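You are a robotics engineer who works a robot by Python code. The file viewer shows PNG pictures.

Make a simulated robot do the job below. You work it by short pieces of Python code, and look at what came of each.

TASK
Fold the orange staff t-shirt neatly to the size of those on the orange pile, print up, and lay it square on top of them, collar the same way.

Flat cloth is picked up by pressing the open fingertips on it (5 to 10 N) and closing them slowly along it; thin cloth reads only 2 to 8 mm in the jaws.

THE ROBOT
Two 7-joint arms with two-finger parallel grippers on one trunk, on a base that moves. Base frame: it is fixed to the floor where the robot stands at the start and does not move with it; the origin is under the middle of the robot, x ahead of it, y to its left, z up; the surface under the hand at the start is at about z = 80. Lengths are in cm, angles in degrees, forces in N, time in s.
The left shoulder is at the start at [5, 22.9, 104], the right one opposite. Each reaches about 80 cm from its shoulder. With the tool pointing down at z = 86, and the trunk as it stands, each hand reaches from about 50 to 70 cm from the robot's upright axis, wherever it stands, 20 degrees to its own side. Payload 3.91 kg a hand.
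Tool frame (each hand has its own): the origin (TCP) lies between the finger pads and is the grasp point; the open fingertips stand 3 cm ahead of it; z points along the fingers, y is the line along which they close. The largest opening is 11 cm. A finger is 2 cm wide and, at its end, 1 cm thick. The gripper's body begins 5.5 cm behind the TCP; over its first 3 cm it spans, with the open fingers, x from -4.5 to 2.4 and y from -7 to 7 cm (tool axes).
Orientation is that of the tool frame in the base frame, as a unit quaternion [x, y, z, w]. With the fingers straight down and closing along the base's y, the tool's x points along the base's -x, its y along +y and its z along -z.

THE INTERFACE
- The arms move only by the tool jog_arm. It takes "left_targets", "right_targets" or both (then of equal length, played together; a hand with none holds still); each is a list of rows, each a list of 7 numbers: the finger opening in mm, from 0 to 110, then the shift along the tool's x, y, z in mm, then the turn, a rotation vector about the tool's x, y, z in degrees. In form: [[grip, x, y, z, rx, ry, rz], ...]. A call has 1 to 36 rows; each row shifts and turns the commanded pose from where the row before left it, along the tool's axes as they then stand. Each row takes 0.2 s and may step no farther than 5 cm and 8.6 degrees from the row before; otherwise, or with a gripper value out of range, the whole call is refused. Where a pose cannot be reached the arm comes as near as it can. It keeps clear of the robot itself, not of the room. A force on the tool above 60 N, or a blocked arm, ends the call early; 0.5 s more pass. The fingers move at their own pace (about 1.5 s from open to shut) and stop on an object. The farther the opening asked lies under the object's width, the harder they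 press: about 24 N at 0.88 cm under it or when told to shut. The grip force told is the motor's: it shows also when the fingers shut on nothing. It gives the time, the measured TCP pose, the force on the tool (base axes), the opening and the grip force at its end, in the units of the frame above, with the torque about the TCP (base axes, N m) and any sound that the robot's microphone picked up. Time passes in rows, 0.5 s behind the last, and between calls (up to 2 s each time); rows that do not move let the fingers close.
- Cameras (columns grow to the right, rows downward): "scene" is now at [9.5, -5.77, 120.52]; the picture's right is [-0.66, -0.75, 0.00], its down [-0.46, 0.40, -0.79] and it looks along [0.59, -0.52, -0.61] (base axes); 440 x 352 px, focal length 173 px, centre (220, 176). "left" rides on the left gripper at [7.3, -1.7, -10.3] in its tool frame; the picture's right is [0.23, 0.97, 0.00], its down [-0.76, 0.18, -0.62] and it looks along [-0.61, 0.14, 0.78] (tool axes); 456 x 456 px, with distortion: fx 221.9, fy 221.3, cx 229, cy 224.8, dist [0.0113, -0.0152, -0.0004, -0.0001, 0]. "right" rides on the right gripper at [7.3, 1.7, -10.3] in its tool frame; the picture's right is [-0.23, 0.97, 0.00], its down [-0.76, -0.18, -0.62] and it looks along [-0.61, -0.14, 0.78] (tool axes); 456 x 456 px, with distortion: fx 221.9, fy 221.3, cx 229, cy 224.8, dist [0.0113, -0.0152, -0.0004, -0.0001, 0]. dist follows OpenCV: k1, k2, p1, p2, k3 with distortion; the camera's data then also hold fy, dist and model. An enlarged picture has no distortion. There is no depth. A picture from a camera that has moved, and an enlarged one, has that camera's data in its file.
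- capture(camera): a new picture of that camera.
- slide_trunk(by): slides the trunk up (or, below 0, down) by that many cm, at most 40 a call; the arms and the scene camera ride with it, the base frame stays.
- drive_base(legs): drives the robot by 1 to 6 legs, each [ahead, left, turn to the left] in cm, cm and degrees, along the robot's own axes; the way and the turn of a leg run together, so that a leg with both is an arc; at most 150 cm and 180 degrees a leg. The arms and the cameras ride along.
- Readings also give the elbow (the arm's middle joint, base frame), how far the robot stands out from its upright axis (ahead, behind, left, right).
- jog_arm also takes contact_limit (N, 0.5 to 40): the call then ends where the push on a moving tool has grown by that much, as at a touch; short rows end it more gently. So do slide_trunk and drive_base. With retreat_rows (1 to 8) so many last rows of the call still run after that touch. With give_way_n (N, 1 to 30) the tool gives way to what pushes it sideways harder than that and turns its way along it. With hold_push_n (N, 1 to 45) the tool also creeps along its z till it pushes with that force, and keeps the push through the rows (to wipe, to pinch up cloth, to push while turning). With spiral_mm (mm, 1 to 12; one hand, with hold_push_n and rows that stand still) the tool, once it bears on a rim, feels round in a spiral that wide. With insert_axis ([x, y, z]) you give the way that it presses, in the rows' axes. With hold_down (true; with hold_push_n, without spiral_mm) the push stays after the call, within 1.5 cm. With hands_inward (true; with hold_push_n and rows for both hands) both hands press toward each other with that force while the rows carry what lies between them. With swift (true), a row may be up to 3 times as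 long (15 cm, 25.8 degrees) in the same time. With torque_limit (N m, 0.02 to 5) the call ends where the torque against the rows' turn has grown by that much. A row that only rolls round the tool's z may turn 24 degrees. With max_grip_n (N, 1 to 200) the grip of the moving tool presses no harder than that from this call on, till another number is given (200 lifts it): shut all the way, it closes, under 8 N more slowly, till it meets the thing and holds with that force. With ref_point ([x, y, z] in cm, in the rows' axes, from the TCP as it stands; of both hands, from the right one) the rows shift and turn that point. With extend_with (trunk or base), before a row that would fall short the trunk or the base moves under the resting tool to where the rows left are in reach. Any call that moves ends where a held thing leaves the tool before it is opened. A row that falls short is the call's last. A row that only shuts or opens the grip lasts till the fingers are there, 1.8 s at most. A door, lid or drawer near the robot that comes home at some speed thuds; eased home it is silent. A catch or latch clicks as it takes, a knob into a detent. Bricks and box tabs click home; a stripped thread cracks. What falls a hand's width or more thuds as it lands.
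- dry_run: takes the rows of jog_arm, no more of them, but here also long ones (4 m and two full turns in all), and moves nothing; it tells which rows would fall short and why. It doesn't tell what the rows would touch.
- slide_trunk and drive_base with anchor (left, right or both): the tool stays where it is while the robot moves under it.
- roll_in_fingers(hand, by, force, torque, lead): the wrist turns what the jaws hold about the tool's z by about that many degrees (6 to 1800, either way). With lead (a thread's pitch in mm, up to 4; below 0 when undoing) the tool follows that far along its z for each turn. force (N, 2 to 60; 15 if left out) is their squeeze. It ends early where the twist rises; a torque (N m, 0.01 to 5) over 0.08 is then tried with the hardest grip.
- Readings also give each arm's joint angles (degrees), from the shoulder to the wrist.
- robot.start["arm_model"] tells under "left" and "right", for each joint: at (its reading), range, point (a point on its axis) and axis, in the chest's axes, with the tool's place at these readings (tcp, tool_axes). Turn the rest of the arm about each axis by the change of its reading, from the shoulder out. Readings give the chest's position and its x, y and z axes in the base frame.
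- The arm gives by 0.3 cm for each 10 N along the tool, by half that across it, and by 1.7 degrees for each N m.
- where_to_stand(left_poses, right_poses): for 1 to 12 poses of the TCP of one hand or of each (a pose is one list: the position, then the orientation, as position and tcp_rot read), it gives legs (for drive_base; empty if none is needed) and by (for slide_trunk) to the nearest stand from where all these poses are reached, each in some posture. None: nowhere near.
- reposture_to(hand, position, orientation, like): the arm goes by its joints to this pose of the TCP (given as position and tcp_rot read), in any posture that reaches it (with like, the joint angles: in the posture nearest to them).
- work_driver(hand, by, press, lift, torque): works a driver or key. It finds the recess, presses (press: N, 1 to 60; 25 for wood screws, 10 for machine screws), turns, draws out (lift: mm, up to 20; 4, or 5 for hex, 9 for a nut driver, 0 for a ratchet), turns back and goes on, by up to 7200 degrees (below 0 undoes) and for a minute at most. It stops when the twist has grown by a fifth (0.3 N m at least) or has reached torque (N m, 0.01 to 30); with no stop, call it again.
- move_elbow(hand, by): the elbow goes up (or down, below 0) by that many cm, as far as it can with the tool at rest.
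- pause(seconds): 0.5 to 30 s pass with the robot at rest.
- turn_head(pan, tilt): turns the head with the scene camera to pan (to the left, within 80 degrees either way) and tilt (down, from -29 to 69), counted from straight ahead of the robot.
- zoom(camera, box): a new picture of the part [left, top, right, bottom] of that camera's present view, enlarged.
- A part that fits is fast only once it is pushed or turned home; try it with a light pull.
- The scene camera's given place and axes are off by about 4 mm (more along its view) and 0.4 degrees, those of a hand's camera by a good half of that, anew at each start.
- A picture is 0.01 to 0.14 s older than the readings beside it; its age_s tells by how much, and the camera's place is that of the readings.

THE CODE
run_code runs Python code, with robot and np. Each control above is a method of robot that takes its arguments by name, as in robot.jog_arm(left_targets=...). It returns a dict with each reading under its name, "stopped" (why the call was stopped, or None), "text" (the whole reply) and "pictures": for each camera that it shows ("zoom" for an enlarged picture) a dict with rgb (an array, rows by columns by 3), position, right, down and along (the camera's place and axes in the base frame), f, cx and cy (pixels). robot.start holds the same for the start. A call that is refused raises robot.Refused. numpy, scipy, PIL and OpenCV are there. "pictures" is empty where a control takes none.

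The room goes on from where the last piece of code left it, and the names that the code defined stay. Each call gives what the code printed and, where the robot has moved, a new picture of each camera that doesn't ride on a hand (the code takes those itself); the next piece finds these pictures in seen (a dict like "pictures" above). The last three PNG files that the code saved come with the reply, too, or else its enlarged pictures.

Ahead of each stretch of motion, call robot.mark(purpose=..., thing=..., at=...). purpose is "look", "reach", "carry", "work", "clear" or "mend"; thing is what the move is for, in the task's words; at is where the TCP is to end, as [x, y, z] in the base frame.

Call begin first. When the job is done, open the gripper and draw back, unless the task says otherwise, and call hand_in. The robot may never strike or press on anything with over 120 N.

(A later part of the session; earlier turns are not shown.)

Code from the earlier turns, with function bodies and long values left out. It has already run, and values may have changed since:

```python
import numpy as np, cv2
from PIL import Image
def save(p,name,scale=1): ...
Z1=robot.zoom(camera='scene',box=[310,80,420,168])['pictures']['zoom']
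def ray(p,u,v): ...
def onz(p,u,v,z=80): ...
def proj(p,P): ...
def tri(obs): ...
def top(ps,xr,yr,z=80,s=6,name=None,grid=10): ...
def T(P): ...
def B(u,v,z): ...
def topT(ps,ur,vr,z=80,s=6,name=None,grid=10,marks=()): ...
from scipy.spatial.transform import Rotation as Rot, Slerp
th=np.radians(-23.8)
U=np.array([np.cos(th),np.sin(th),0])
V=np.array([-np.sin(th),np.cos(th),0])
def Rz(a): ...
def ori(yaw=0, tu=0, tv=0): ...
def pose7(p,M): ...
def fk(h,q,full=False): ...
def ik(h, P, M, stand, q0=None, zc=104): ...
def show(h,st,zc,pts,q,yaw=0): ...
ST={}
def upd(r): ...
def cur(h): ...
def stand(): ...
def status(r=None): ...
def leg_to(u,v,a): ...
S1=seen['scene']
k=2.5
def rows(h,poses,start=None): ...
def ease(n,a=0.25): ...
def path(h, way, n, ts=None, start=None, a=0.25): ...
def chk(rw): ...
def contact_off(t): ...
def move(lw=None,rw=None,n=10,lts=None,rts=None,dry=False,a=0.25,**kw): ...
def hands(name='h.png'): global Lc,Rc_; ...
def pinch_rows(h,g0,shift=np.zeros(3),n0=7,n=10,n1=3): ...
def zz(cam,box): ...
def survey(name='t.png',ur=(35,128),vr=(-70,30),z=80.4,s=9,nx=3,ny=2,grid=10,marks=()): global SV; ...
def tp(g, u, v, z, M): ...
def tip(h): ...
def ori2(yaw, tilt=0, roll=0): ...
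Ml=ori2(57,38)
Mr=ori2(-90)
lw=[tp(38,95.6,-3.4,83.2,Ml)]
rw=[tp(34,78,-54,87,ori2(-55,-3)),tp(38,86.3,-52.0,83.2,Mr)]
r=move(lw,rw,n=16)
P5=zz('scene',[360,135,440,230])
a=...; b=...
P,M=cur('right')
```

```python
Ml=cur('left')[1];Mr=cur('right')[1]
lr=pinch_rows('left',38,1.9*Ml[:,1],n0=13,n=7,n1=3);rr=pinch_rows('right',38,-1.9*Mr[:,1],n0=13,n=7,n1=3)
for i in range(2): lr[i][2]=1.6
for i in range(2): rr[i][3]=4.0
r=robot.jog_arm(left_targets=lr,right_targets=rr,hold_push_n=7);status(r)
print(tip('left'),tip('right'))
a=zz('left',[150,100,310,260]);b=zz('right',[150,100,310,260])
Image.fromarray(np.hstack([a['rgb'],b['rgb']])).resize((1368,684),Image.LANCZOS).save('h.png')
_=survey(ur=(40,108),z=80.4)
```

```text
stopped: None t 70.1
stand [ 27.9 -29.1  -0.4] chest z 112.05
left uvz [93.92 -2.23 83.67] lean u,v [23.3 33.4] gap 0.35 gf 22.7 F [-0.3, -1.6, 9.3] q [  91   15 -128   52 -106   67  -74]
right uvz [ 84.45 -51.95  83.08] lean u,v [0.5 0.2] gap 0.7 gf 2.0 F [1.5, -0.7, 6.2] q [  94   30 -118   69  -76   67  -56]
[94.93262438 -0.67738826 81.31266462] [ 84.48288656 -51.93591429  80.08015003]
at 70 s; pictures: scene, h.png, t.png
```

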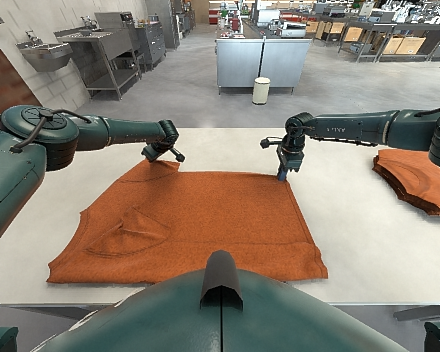

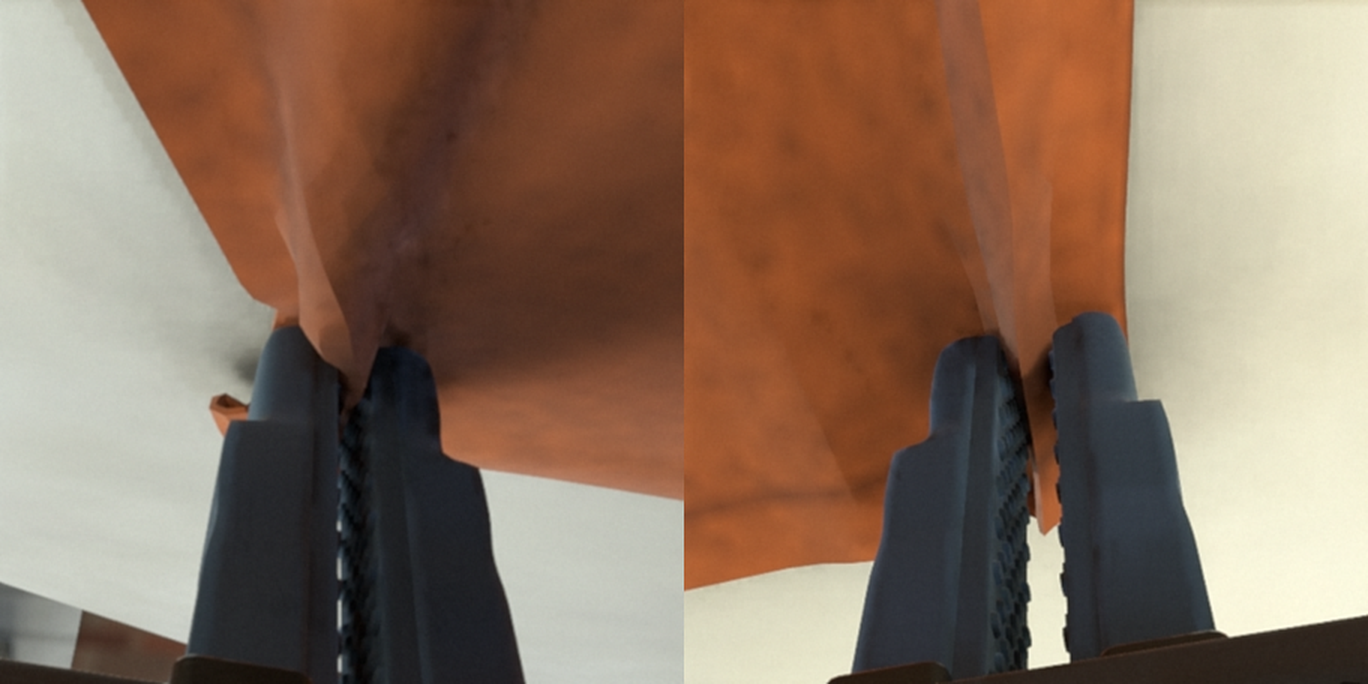

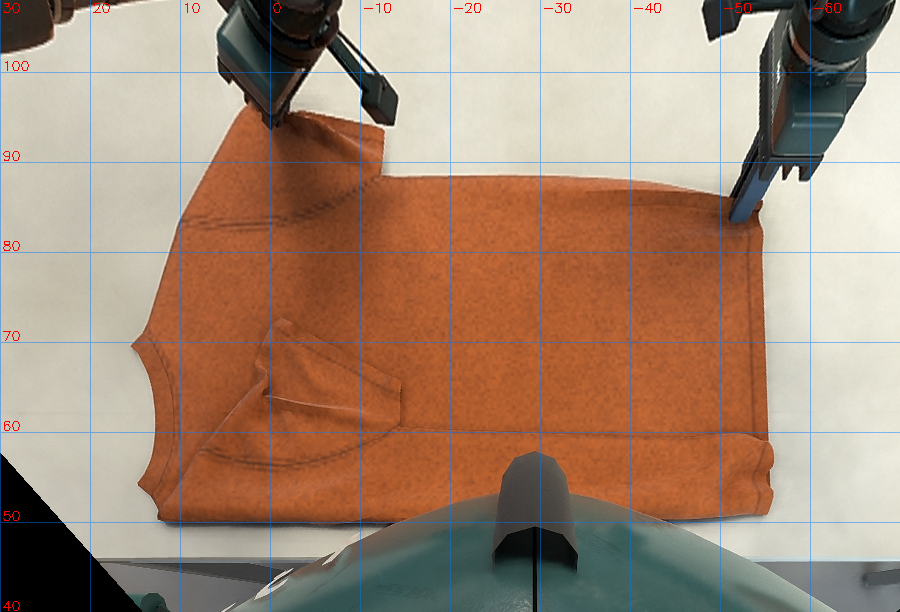

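```python
robot.mark(purpose='work',thing='orange t-shirt: fold the far side in',at=B(61,-3,86.5).tolist())
lw=[tp(0,92,-0.8,88,ori2(63,40,0)),tp(0,86,-0.9,93.8,ori2(74,42,-3)),tp(0,77,-1.0,96.8,ori2(90,42,-8)),tp(0,68.3,-1.1,94,ori2(106,41,-15)),tp(0,63,-1.2,88.3,ori2(118,39,-22))]
rw=[tp(0,83.4,-52,83.0,ori2(-90,0,0)),tp(0,81.2,-52.1,85.3,ori2(-90,0,3)),tp(0,77.8,-52.2,86.3,ori2(-90,0,12)),tp(0,75,-52.3,85.4,ori2(-90,0,25)),tp(0,73.3,-52.3,84.0,ori2(-90,0,35))]
ts=[.18,.38,.6,.81,1]
r=move(lw,rw,n=24,lts=ts,rts=ts,a=0.2)
if r:
    hands();_=survey(ur=(40,108),z=81);a=zz('scene',[30,140,350,300]);save(a,'z1.png',2.5)
```

```text
{'left_targets': (np.float64(21.7), np.float64(4.0)), 'right_targets': (np.float64(9.3), np.float64(3.0))}
stopped: None t 75.5
stand [ 27.9 -29.1  -0.4] chest z 112.08
left uvz [63.02 -3.16 90.13] lean u,v [-3.7 43.7] gap 0.32 gf 22.8 F [-0.3, -0.2, 0.0] q [ 107   33 -126  121  -93  104   30]
right uvz [ 71.56 -52.34  86.15] lean u,v [34.5 -0.4] gap 0.41 gf 24.4 F [-0.4, 0.3, -0.1] q [ 100   58 -125  129 -141   61   -1]
at 76 s; pictures: scene, h.png, t.png, z1.png
```

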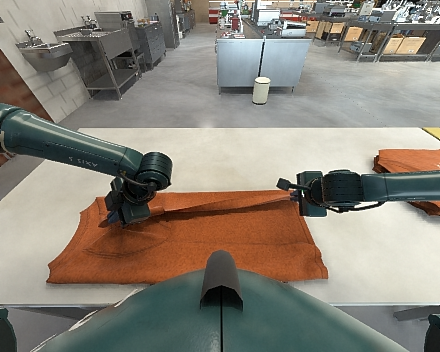

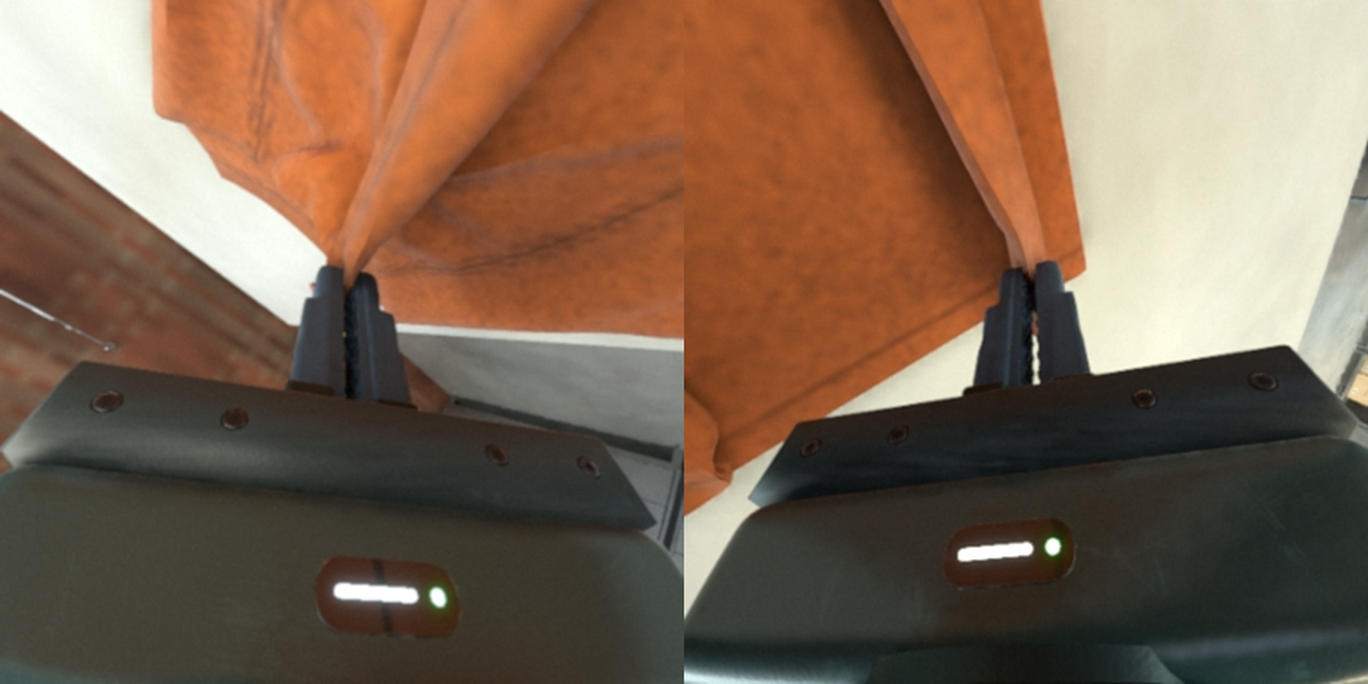

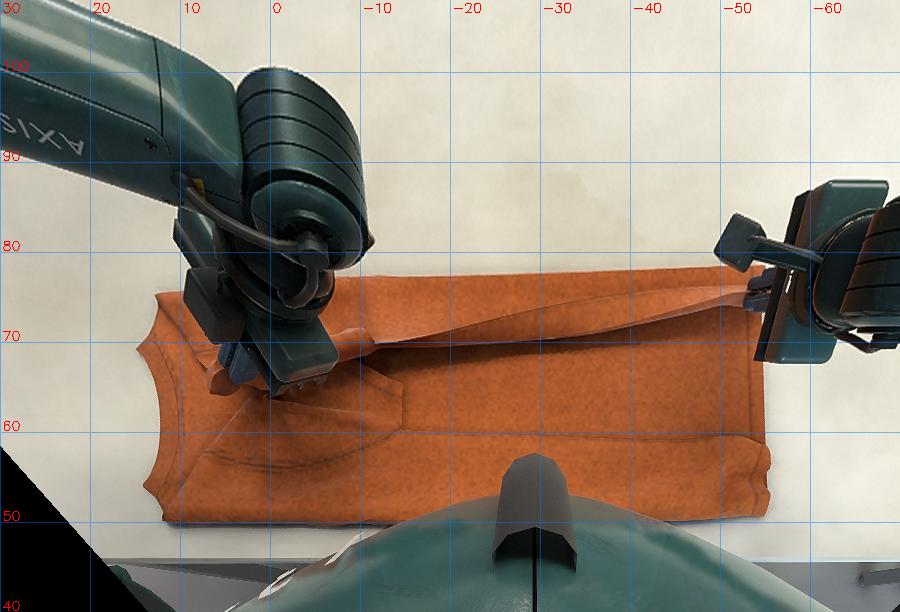

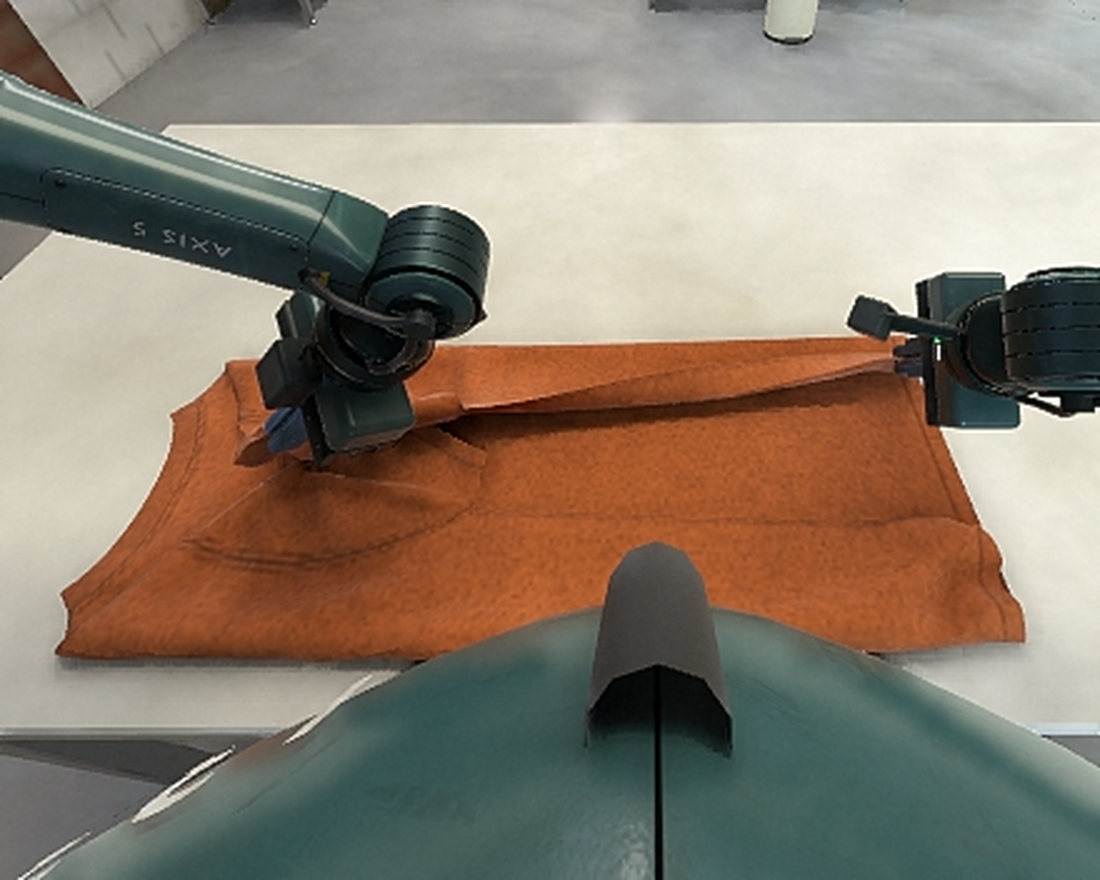

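```python
print('collar corner',T(onz(Lc,158/1.5,113/1.5,81.3)),'hem corner',T(onz(Rc_,(1085-684)/1.5,272/1.5,81)),T(onz(Rc_,(1043-684)/1.5,5/1.5,81)))
lw=[tp(0,61.8,-1.2,85.3,ori2(123,38,-26)),tp(14,61.3,-1.4,85.0,ori2(123,38,-26)),tp(50,59.3,-2.4,85.0,ori2(123,36,-24)),tp(56,57,-4,92,ori2(115,25,-12))]
rw=[tp(0,72.5,-52.3,83.3,ori2(-90,0,38)),tp(14,71.9,-52.3,83.2,ori2(-90,0,38)),tp(50,69.0,-52.3,83.8,ori2(-90,0,30)),tp(56,66,-52.3,91,ori2(-90,0,10))]
ts=[.2,.32,.58,1]
robot.mark(purpose='clear',thing='orange t-shirt',at=B(57,-5,95).tolist())
r=move(lw,rw,n=18,lts=ts,rts=ts,a=0.1)
if r:
    hands();_=survey(ur=(40,108),z=81);a=zz('scene',[30,140,350,300]);save(a,'z1.png',2.5)
```

```text
collar corner [74.81321319 13.59304002 81.3       ] hem corner [ 78.82278719 -55.46249599  81.        ] [ 78.57276286 -43.1986775   81.        ]
{'left_targets': (np.float64(16.0), np.float64(2.8)), 'right_targets': (np.float64(15.0), np.float64(2.8))}
stopped: None t 79.8
stand [ 27.9 -29.1  -0.4] chest z 111.99
left uvz [56.93 -5.37 94.61] lean u,v [-0.3 27.7] gap 5.63 gf 0.0 F [0.0, -0.2, -0.2] q [ 114   44 -117  138  -85   99   27]
right uvz [ 65.47 -52.29  94.01] lean u,v [10.1  0.2] gap 5.68 gf 0.0 F [-0.2, -0.2, -0.1] q [ 113   62 -114  130  -94   76  -23]
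at 80 s; pictures: scene, h.png, t.png, z1.png
```

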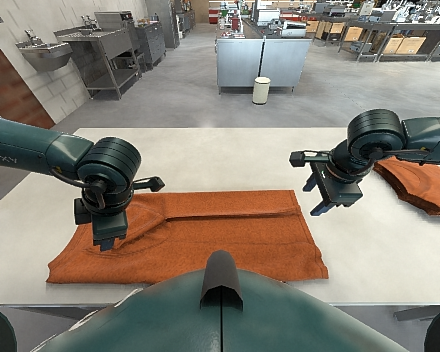

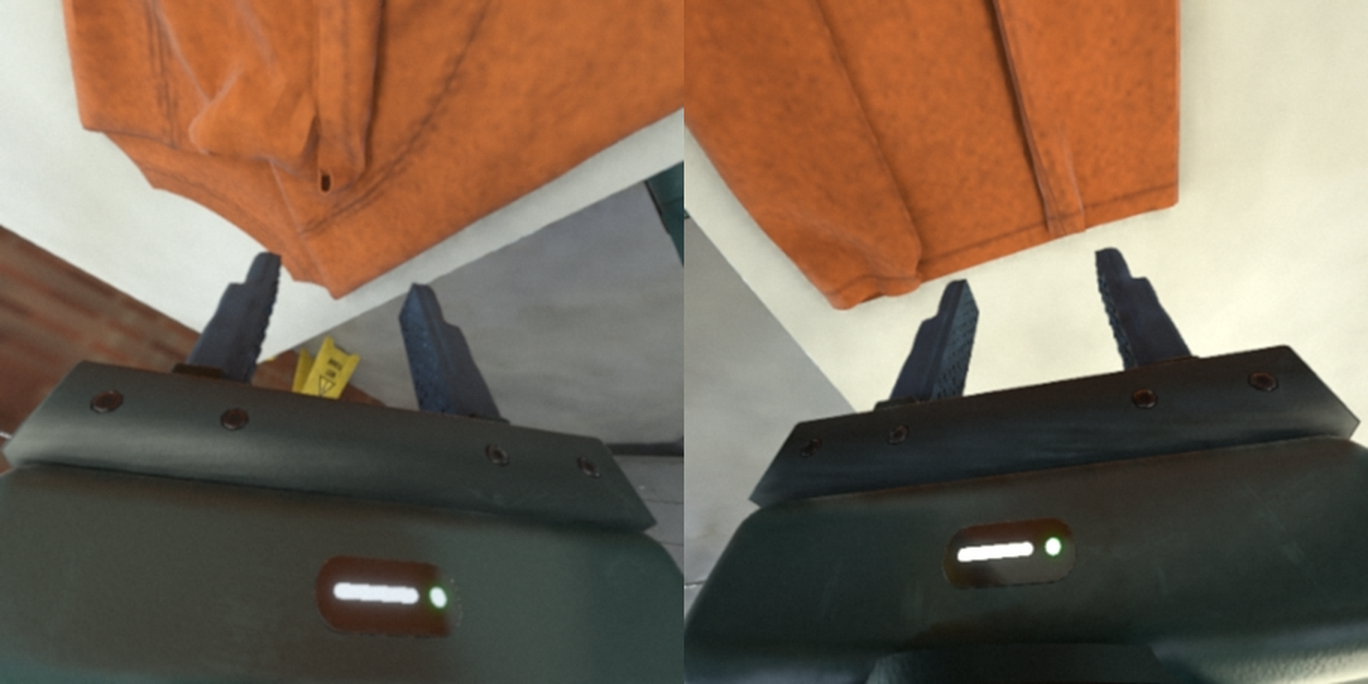

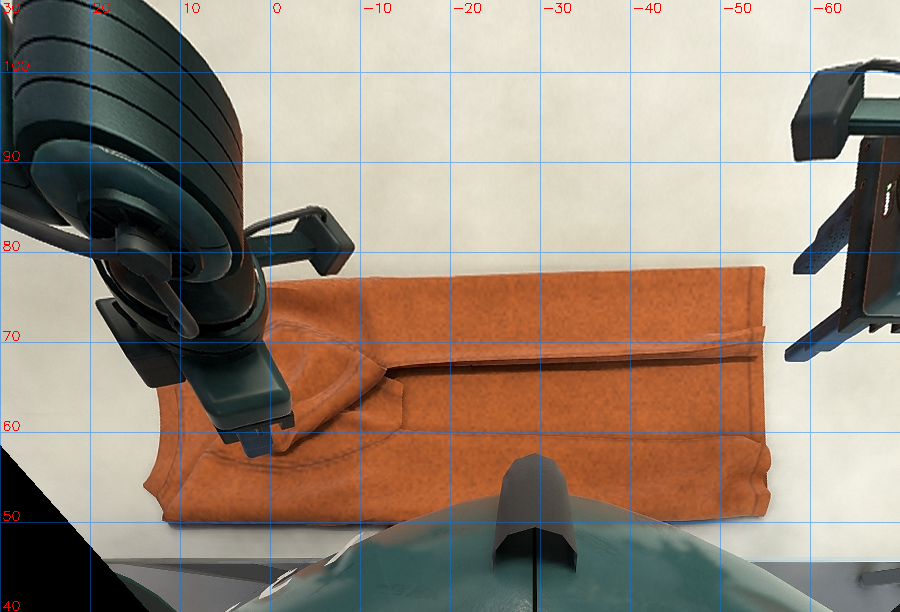

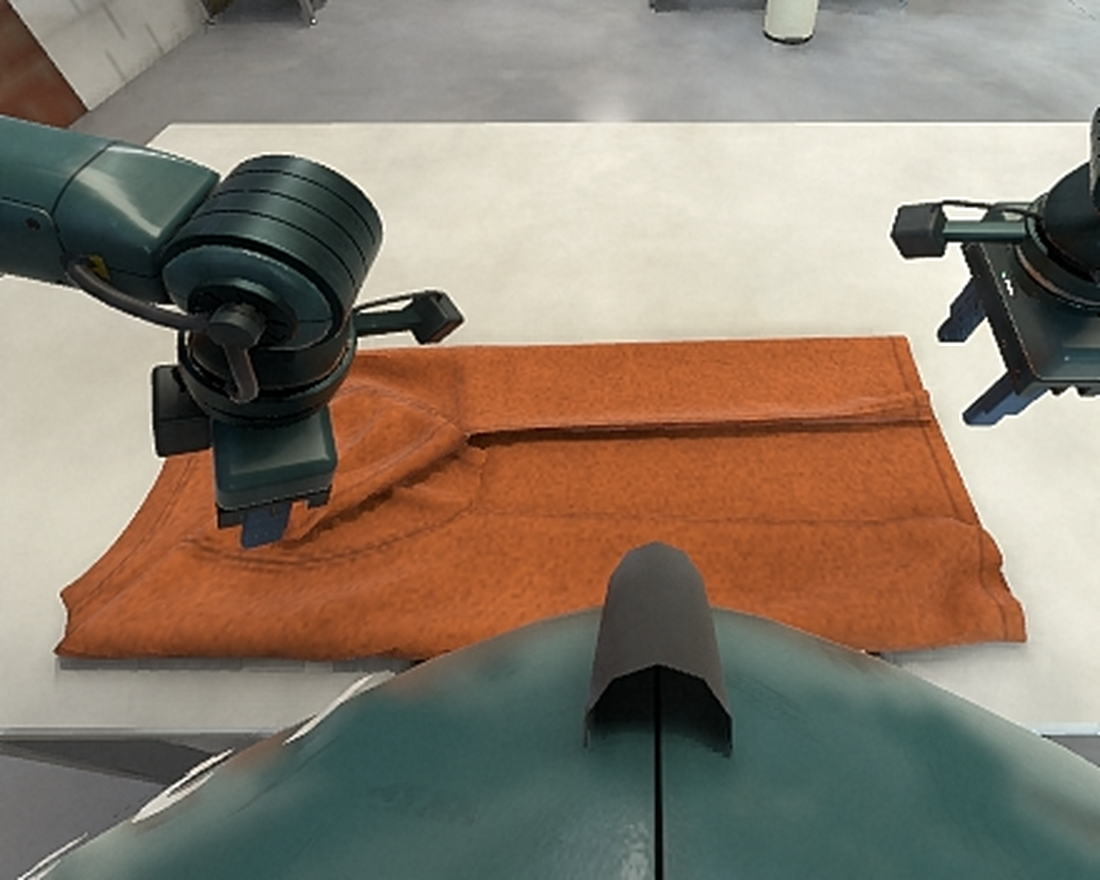

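```python
A2=zz('left',[40,0,300,210]);save(A2,'z2.png',2.2)
A3=zz('right',[80,0,350,220]);save(A3,'z3.png',2.2)
A1=zz('scene',[235,180,335,285]);save(A1,'z1.png',2.5)
```

```text
at 80 s; pictures: z2.png, z3.png, z1.png
```

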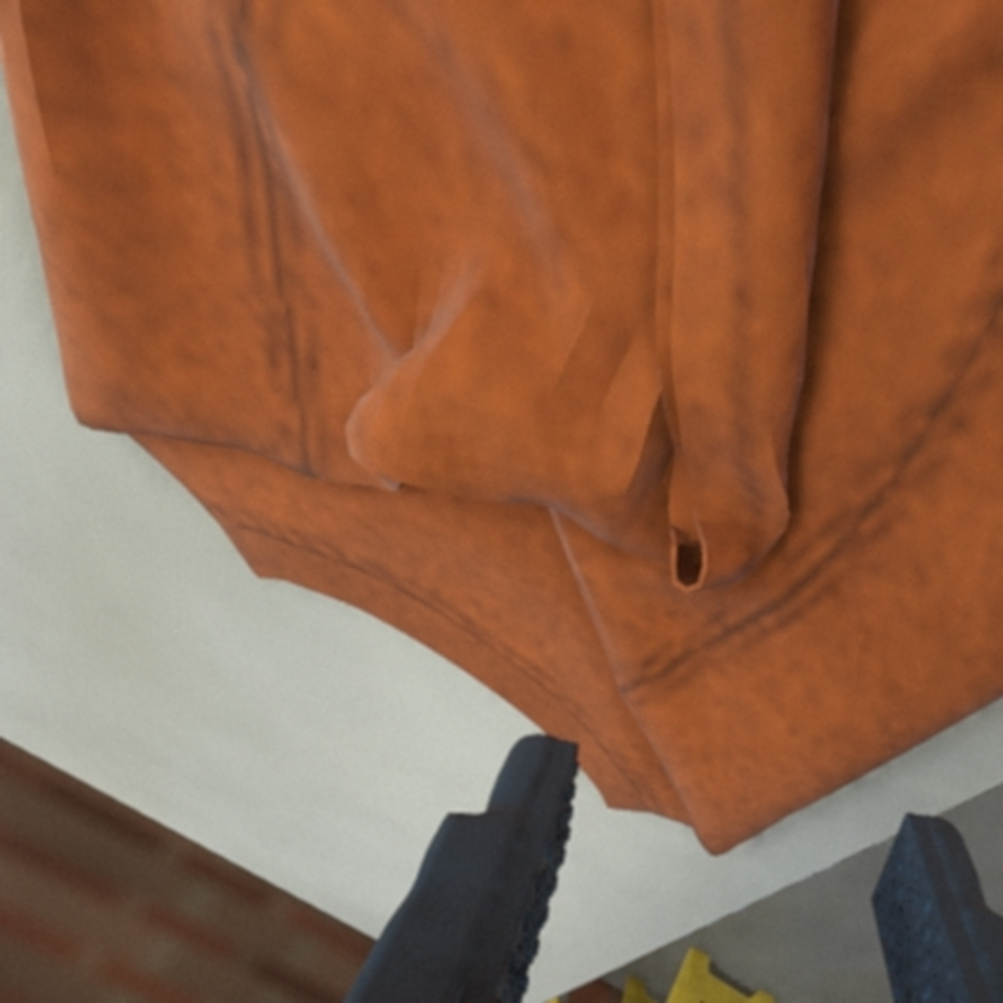

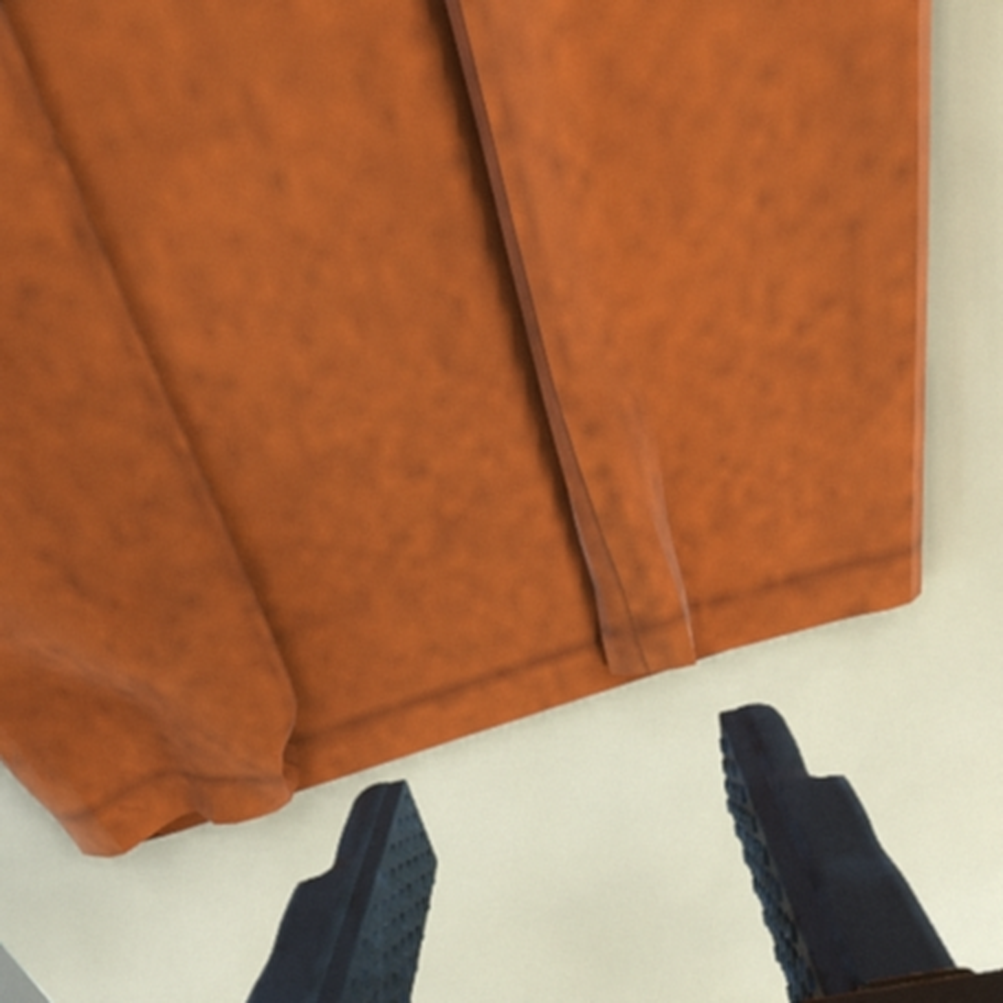

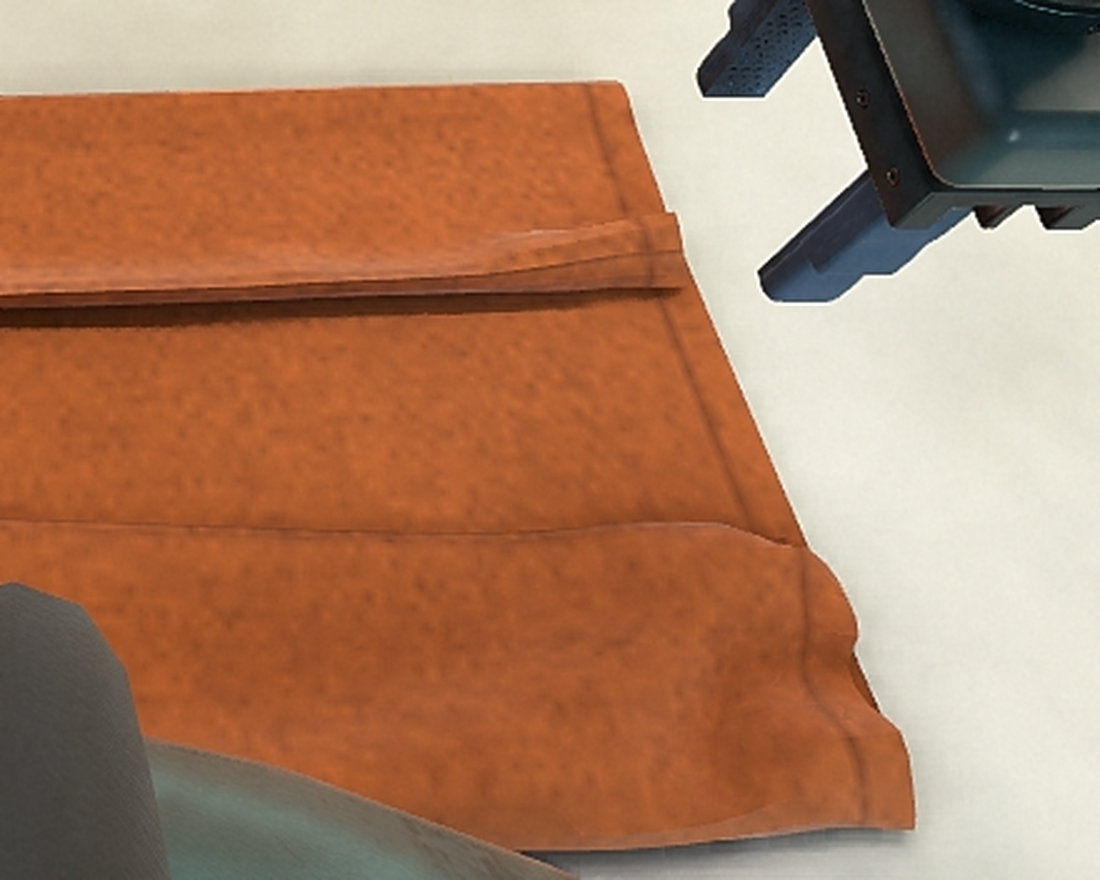

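```python
a=topT([Lc,A2],(46,82),(-18,20),z=82,s=20,grid=5);b=topT([Rc_,A3],(46,82),(-60,-38),z=81,s=20,grid=5)
Image.fromarray(np.hstack([a,b])).save('t.png')
print('leg foot',T(onz(S1,274,223,0)),T(onz(S1,279,222,0)))
def oriL(yaw,lu=0,lv=0):
    # yaw about the fingers first, then lean toward +U, then toward +V (table axes)
    M=ori(yaw)
    M=Rot.from_rotvec(-V*np.radians(lu)).as_matrix()@M
    return Rot.from_rotvec(U*np.radians(lv)).as_matrix()@M
def wts(lp,rp):
    r=robot.where_to_stand(left_poses=[pose7(w[1],w[2]) for w in lp],right_poses=[pose7(w[1],w[2]) for w in rp])
    lg=r.get('legs')
    if lg is None: print('none');return
    x,y,hd=ST['robot x, y, heading'];p=np.array([x,y,0.])
    for l in lg: p=p+Rz(hd)@np.array([l[0],l[1],0]);hd+=l[2]
    print('stand',np.round(T(p)[:2],1),round(hd-np.degrees(th),1),'by',r.get('by'),lg)
for lv in (0,25,40):
    wts([tp(0,70.5,-123,88,oriL(180,20,lv))],[tp(0,92,-123,88,oriL(0,20,lv))])
    wts([tp(0,70.5,-123,88,oriL(180,20,lv)),tp(0,70.5,-95,117,oriL(180,20,15))],[tp(0,92,-123,88,oriL(0,20,lv)),tp(0,92,-95,117,oriL(0,20,15))])
```

```text
leg foot [  51.42310605 -132.29703309    0.        ] [  49.05962695 -136.58614499    0.        ]
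none
none
none
none
none
none
at 80 s; pictures: scene, t.png
```

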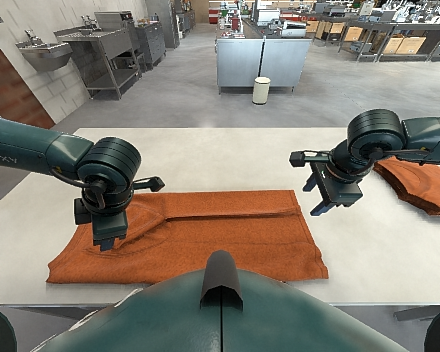

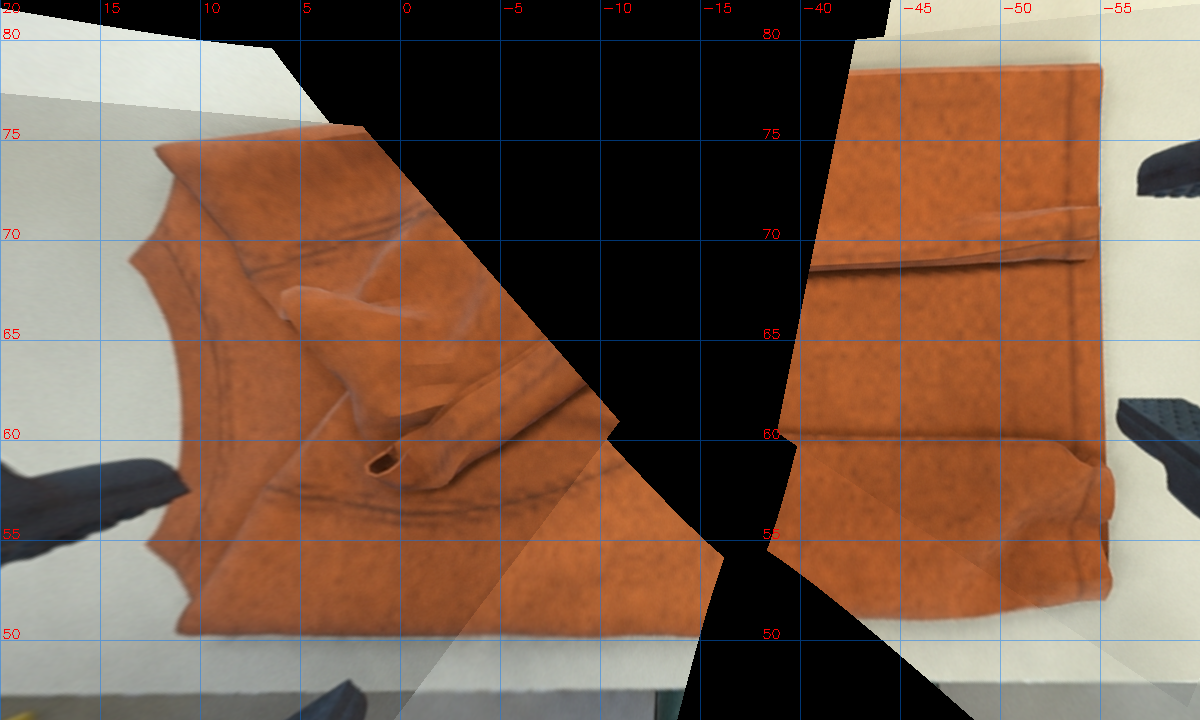

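```python
def wts(lp,rp):
    kw={}
    if lp: kw['left_poses']=[pose7(w[1],w[2]) for w in lp]
    if rp: kw['right_poses']=[pose7(w[1],w[2]) for w in rp]
    r=robot.where_to_stand(**kw)
    lg=r.get('legs')
    if lg is None: return 'none'
    x,y,hd=ST['robot x, y, heading'];p=np.array([x,y,0.])
    for l in lg: p=p+Rz(hd)@np.array([l[0],l[1],0]);hd+=l[2]
    return (np.round(T(p)[:2],1).tolist(),round(hd-np.degrees(th),1),'by',r.get('by'))
print('R only',wts(None,[tp(0,92,-123,88,oriL(0,20,25))]))
print('L only',wts([tp(0,70.5,-123,88,oriL(180,20,25))],None))
for v in (-60,-90,-105,-115,-123):
    print(v,wts([tp(0,70.5,v,88,oriL(180,20,0))],[tp(0,92,v,88,oriL(0,20,0))]), wts([tp(0,70.5,v,88,oriL(0,20,0))],[tp(0,92,v,88,oriL(0,20,0))]))
for v in (-100,-110,-120,-130):
    print('side by side',v,wts([tp(0,88,v+23,86,oriL(0))],[tp(0,88,v-23,86,oriL(0))]))
print('hem',wts([tp(0,75,-52,81,oriL(0,-20))],[tp(0,54,-52,81,oriL(180,-20))]))
```

```text
R only ([27.4, -96.6], np.float64(14.6), 'by', 0.0)
L only ([19.8, -111.5], np.float64(-30.4), 'by', 0.0)
-60 ([27.7, -59.1], np.float64(14.6), 'by', -10.0) ([27.7, -59.1], np.float64(14.6), 'by', -10.0)
-90 ([27.5, -89.1], np.float64(14.6), 'by', -10.0) ([27.5, -89.1], np.float64(14.6), 'by', -10.0)
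-105 ([27.4, -104.1], np.float64(14.6), 'by', -10.0) ([27.4, -104.1], np.float64(14.6), 'by', -10.0)
-115 ([27.4, -104.1], np.float64(-0.4), 'by', -10.0) ([27.4, -104.1], np.float64(-0.4), 'by', -10.0)
-123 none ([27.4, -104.1], np.float64(-0.4), 'by', -20.0)
side by side -100 ([27.4, -96.6], np.float64(-0.4), 'by', 0.0)
side by side -110 ([27.4, -104.1], np.float64(-0.4), 'by', 0.0)
side by side -120 ([27.4, -104.1], np.float64(-0.4), 'by', 0.0)
side by side -130 none
hem ([27.7, -51.6], np.float64(-15.4), 'by', -10.0)
at 80 s; pictures: scene
```

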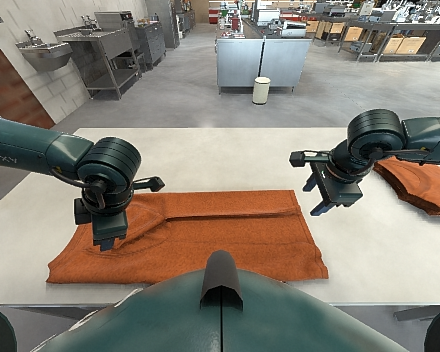

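```python
def sh(h,st,zc,ws,q):
    for w in ws:
        q,e1,e2=ik(h,w[1],w[2],st,q,zc);p=fk(h,q,True)[2]
        print(' ',h,st,zc,np.round(T(w[1])),np.round(q).astype(int),round(e1,1),round(e2,1),'elb',np.round(p[3]),'wr',np.round(p[5]))
    return q
print('place')
for zc in (118,126):
    sh('left',(28,-106,0),zc,[tp(0,70.5,-92,120,oriL(180,20,10)),tp(0,70.5,-108,103,oriL(180,20,20)),tp(0,70.5,-123,89,oriL(180,20,25))],[100,20,-100,80,-80,80,60])
    sh('right',(28,-106,0),zc,[tp(0,92,-92,120,oriL(0,20,10)),tp(0,92,-108,103,oriL(0,20,20)),tp(0,92,-123,89,oriL(0,20,25))],[100,30,-100,60,-80,80,-150])
print('hem')
for zc in (112,118):
    sh('left',(28,-46,0),zc,[tp(0,75,-52.5,80.5,oriL(0,-20,0)),tp(0,75,-36,103,oriL(0,-20,-8))],[100,20,-100,80,-80,80,-130])
    sh('right',(28,-46,0),zc,[tp(0,54,-52.5,80.5,oriL(180,-20,0)),tp(0,54,-36,103,oriL(180,-20,-8))],[100,50,-100,100,-80,80,60])
    sh('left',(28,-15,0),zc,[tp(0,74,-5,103,oriL(0,-20,-8)),tp(0,73,7,85,oriL(0,-20,-25)),tp(0,74,-20,81,oriL(0,-20,0))],[100,20,-100,80,-80,80,-130])
    sh('right',(28,-15,0),zc,[tp(0,53,-5,103,oriL(180,-20,-8)),tp(0,52,7,85,oriL(180,-20,-25)),tp(0,53,-20,81,oriL(180,-20,0))],[100,50,-100,100,-80,80,60])
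```

```text
place
  left (28, -106, 0) 118 [ 69. -92. 123.] [128  34 -92 107 -76 102  70] 0.0 0.0 elb [26. 39. 17.] wr [35. 10. 22.]
  left (28, -106, 0) 118 [  69. -109.  106.] [ 113   -2 -104   95  -88   95   89] 0.0 0.0 elb [34. 20. 12.] wr [35. -9.  4.]
  left (28, -106, 0) 118 [  69. -124.   92.] [  72  -20  -90   69 -131  108   80] 4.6 5.3 elb [32. 10. -9.] wr [ 34. -20. -10.]
  right (28, -106, 0) 118 [ 91. -92. 123.] [ 113  -20  -90   21  -81   82 -136] 3.3 3.9 elb [ 31. -10.  11.] wr [53.  8. 21.]
  right (28, -106, 0) 118 [  91. -109.  106.] [  97   17  -94   65  -86   63 -128] 0.0 0.0 elb [ 35. -30.   4.] wr [56. -9.  4.]
  right (28, -106, 0) 118 [  91. -124.   92.] [  81   37  -93   69  -82   49 -148] 0.0 0.0 elb [ 31. -40.  -4.] wr [ 56. -26. -10.]
  left (28, -106, 0) 126 [ 69. -92. 123.] [121  36 -97 116 -84  95  76] 0.0 0.0 elb [28. 40. 13.] wr [35. 10. 14.]
  left (28, -106, 0) 126 [  69. -109.  106.] [ 103   -3 -109   96  -97   91   94] 0.0 0.0 elb [35. 19.  6.] wr [35. -9. -4.]
  left (28, -106, 0) 126 [  69. -124.   92.] [  59  -20  -90   64 -144  103   77] 4.8 5.8 elb [ 29.  10. -15.] wr [ 34. -19. -17.]
  right (28, -106, 0) 126 [ 91. -92. 123.] [ 105  -20  -90   24  -87   78 -134] 1.8 2.1 elb [ 32. -10.   8.] wr [55.  9. 14.]
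  right (28, -106, 0) 126 [  91. -109.  106.] [  88   17  -94   66  -92   57 -127] 0.0 0.0 elb [ 35. -30.  -1.] wr [56. -9. -4.]
  right (28, -106, 0) 126 [  91. -124.   92.] [  70   33  -90   61  -85   44 -154] 0.0 0.0 elb [ 31. -38.  -9.] wr [ 56. -26. -18.]
hem
  left (28, -46, 0) 112 [ 76. -52.  83.] [  82  -11 -101   41  -73   91 -130] 0.0 0.0 elb [35. 15. -5.] wr [ 55.  -6. -11.]
  left (28, -46, 0) 112 [ 76. -36. 106.] [ 102   24  -89   72  -60  106 -128] 0.0 0.0 elb [33. 34.  6.] wr [55. 13. 11.]
  right (28, -46, 0) 112 [ 55. -52.  83.] [  86   27 -107  118  -82   75   88] 0.0 0.0 elb [ 33. -35.  -3.] wr [ 34.  -6. -11.]
  right (28, -46, 0) 112 [ 55. -36. 106.] [107  -7 -86  87 -52  99  98] 0.0 0.0 elb [ 34. -17.   9.] wr [34. 13. 11.]
  left (28, -15, 0) 112 [ 75.  -5. 106.] [ 105   25  -93   75  -57  103 -128] 0.0 0.0 elb [33. 34.  8.] wr [54. 13. 11.]
  left (28, -15, 0) 112 [74.  8. 88.] [  85   49  -97   81  -61   85 -156] 0.0 0.0 elb [27. 45. -2.] wr [53. 31. -8.]
  left (28, -15, 0) 112 [ 75. -20.  84.] [  85   -6 -105   50  -68   88 -127] 0.0 0.0 elb [36. 18. -3.] wr [ 54.  -5. -10.]
  right (28, -15, 0) 112 [ 54.  -5. 106.] [113  -7 -90  88 -47  94  96] 0.0 0.0 elb [ 33. -17.  12.] wr [33. 13. 11.]
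  right (28, -15, 0) 112 [53.  8. 88.] [ 75 -20 -90  75 -82 103 104] 8.1 9.5 elb [ 32. -10.  -7.] wr [32. 20. -7.]
  right (28, -15, 0) 112 [ 54. -20.  84.] [ 68  27 -89 119 -91  91  92] 0.0 0.0 elb [ 32. -35. -10.] wr [ 33.  -5. -10.]
  left (28, -46, 0) 118 [ 76. -52.  83.] [  75  -15 -102   30  -76   87 -136] 0.0 0.0 elb [33. 13. -8.] wr [ 55.  -6. -17.]
  left (28, -46, 0) 118 [ 76. -36. 106.] [  96   25  -90   75  -65  101 -129] 0.0 0.0 elb [34. 34.  3.] wr [55. 13.  5.]
  right (28, -46, 0) 118 [ 55. -52.  83.] [  78   26 -110  113  -90   72   86] 0.0 0.0 elb [ 33. -35.  -7.] wr [ 34.  -6. -17.]
  right (28, -46, 0) 118 [ 55. -36. 106.] [ 99  -7 -88  90 -60  96  99] 0.0 0.0 elb [ 35. -17.   5.] wr [34. 13.  5.]
  left (28, -15, 0) 118 [ 75.  -5. 106.] [ 100   27  -96   78  -60   97 -129] 0.0 0.0 elb [33. 35.  5.] wr [54. 13.  5.]
  left (28, -15, 0) 118 [74.  8. 88.] [  78   47  -98   77  -62   79 -161] 0.0 0.0 elb [27. 44. -5.] wr [ 53.  31. -14.]
  left (28, -15, 0) 118 [ 75. -20.  84.] [  78   -9 -107   42  -71   84 -131] 0.0 0.0 elb [35. 16. -7.] wr [ 54.  -5. -16.]
  right (28, -15, 0) 118 [ 54.  -5. 106.] [106  -7 -94  91 -54  89  97] 0.0 0.0 elb [ 34. -17.   8.] wr [33. 13.  5.]
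  right (28, -15, 0) 118 [53.  8. 88.] [ 64 -20 -90  72 -94 104 101] 8.1 9.6 elb [ 30. -10. -13.] wr [ 32.  20. -13.]
  right (28, -15, 0) 118 [ 54. -20.  84.] [  58   26  -89  114 -101   91   87] 0.0 0.0 elb [ 29. -35. -15.] wr [ 33.  -5. -16.]
at 80 s; pictures: none, as the robot has not moved
```

```python
Lprev=Lc;A2prev=A2
robot.mark(purpose='reach',thing='hem of the orange t-shirt',at=B(75,-52.5,83.5).tolist())
r=robot.drive_base(legs=[leg_to(28,-45,0)]);status(r)
hands();_=survey(ur=(40,95),z=81)
p=robot.capture(camera='scene')['pictures']['scene'];x,y=proj(p,B(64,0,81));print(x,y)
A1=zz('scene',[int(max(0,x-65)),int(y-50),int(x+65),int(y+54)]);save(A1,'z1.png',2.5)
```

```text
stopped: None t 81.9
stand [ 28.  -45.1   0.6] chest z 111.99
left uvz [ 56.98 -21.13  94.62] lean u,v [-0.4 27.7] gap 5.63 gf 0.0 F [-0.3, -0.2, 0.0] q [ 114   45 -117  138  -85   99   27]
right uvz [ 65.78 -67.97  94.01] lean u,v [10.2  0.2] gap 5.68 gf 0.1 F [-0.5, -0.1, 0.0] q [ 113   62 -114  130  -94   76  -22]
66.5009466604254 227.47073359018773
at 82 s; pictures: scene, h.png, t.png, z1.png
```

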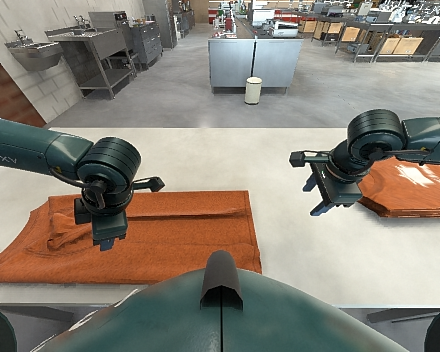

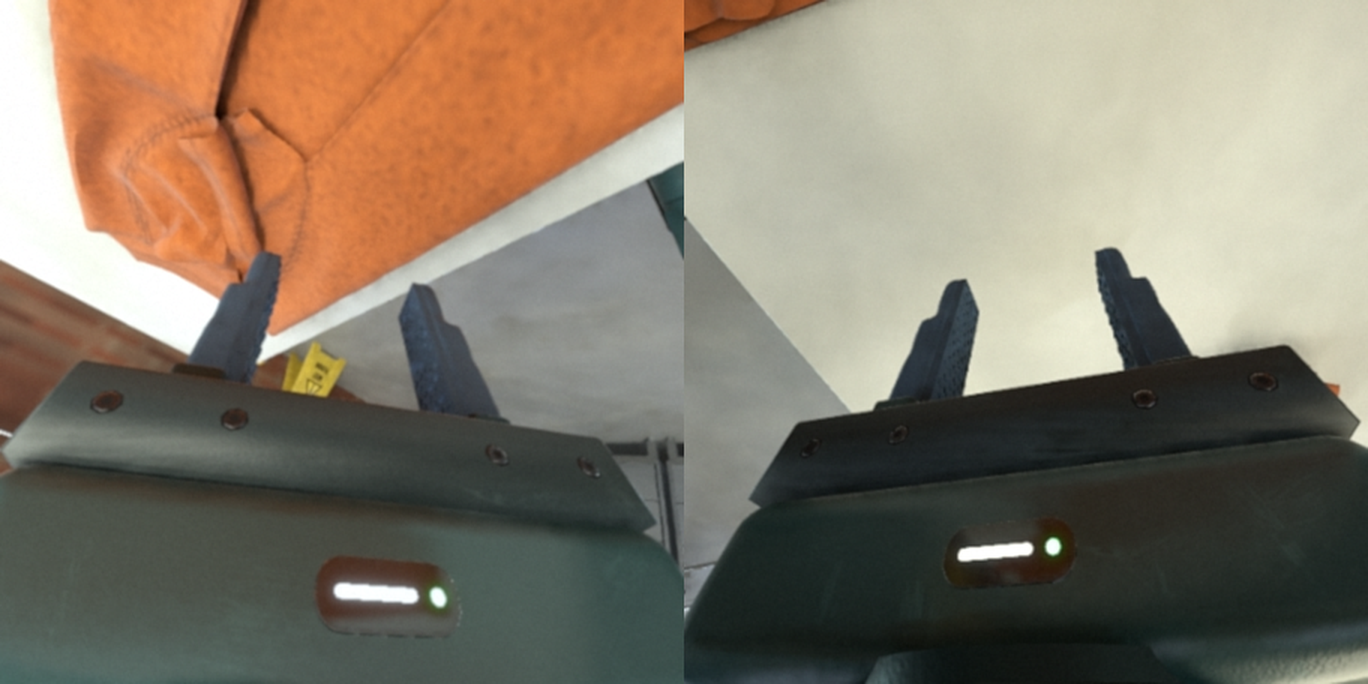

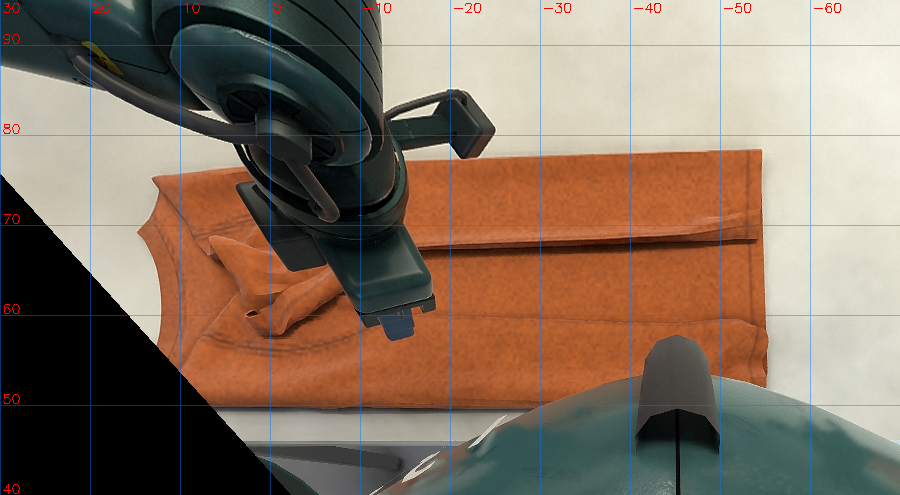

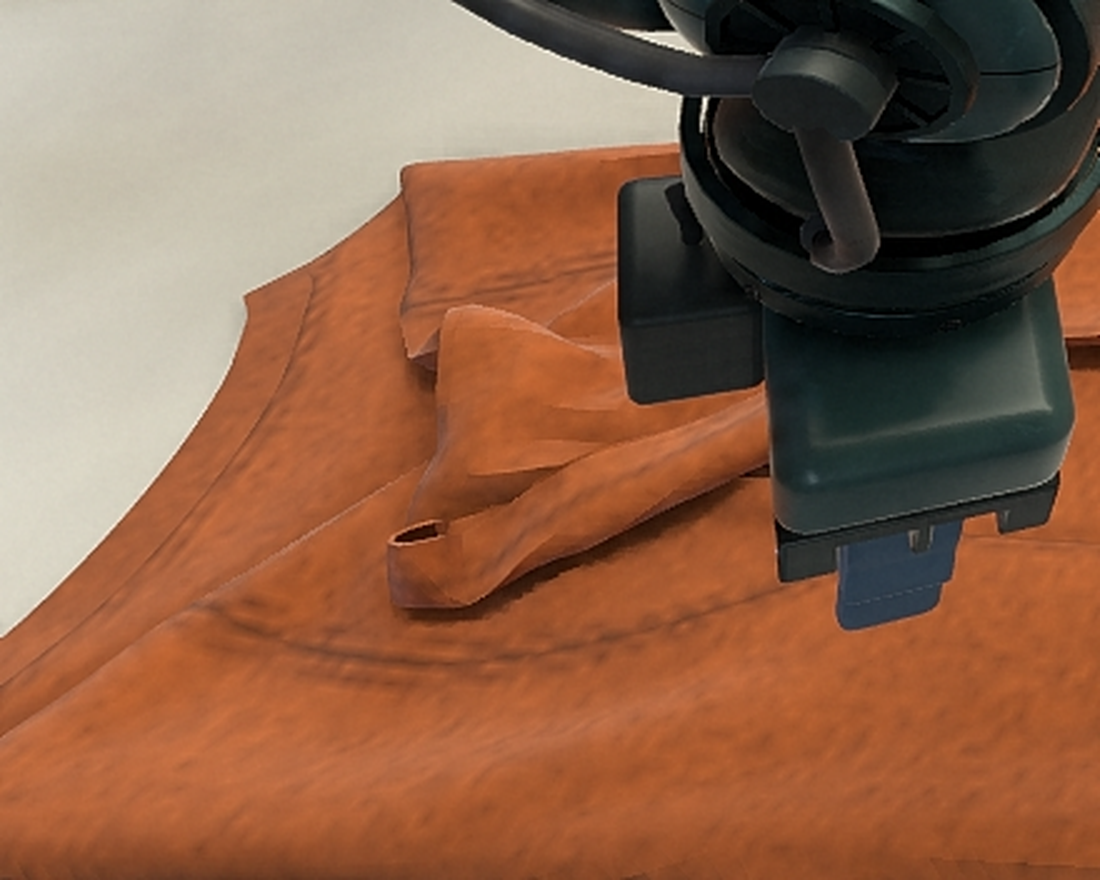

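```python
for n,(a,b) in dict(cuff=((390,547),(688,590)),wave=((452,309),(350,425)),cornerF=((403,168),(75,420)),neckF=((245,296),(258,577)),shoulder=((404,315),(308,472)),seamN=((200,605),(622,692))).items():
    P,e=tri([(A1,a[0]/2.5,a[1]/2.5),(A2prev,b[0]/2.2,b[1]/2.2)]);print(n,np.round(T(P),1),e)
A2=zz('left',[40,40,240,240]);save(A2,'z2.png',2.2)
```

```text
cuff [58.7  0.2 83.5] [np.float64(0.07), np.float64(0.07)]
wave [67.4  4.3 83. ] [np.float64(0.2), np.float64(0.2)]
cornerF [74.5 12.  82. ] [np.float64(0.14), np.float64(0.14)]
neckF [69.3 14.9 81. ] [np.float64(0.09), np.float64(0.09)]
shoulder [68.7  8.9 80.7] [np.float64(0.16), np.float64(0.16)]
seamN [57.6  6.8 81.7] [np.float64(0.18), np.float64(0.18)]
at 82 s; pictures: z2.png
```

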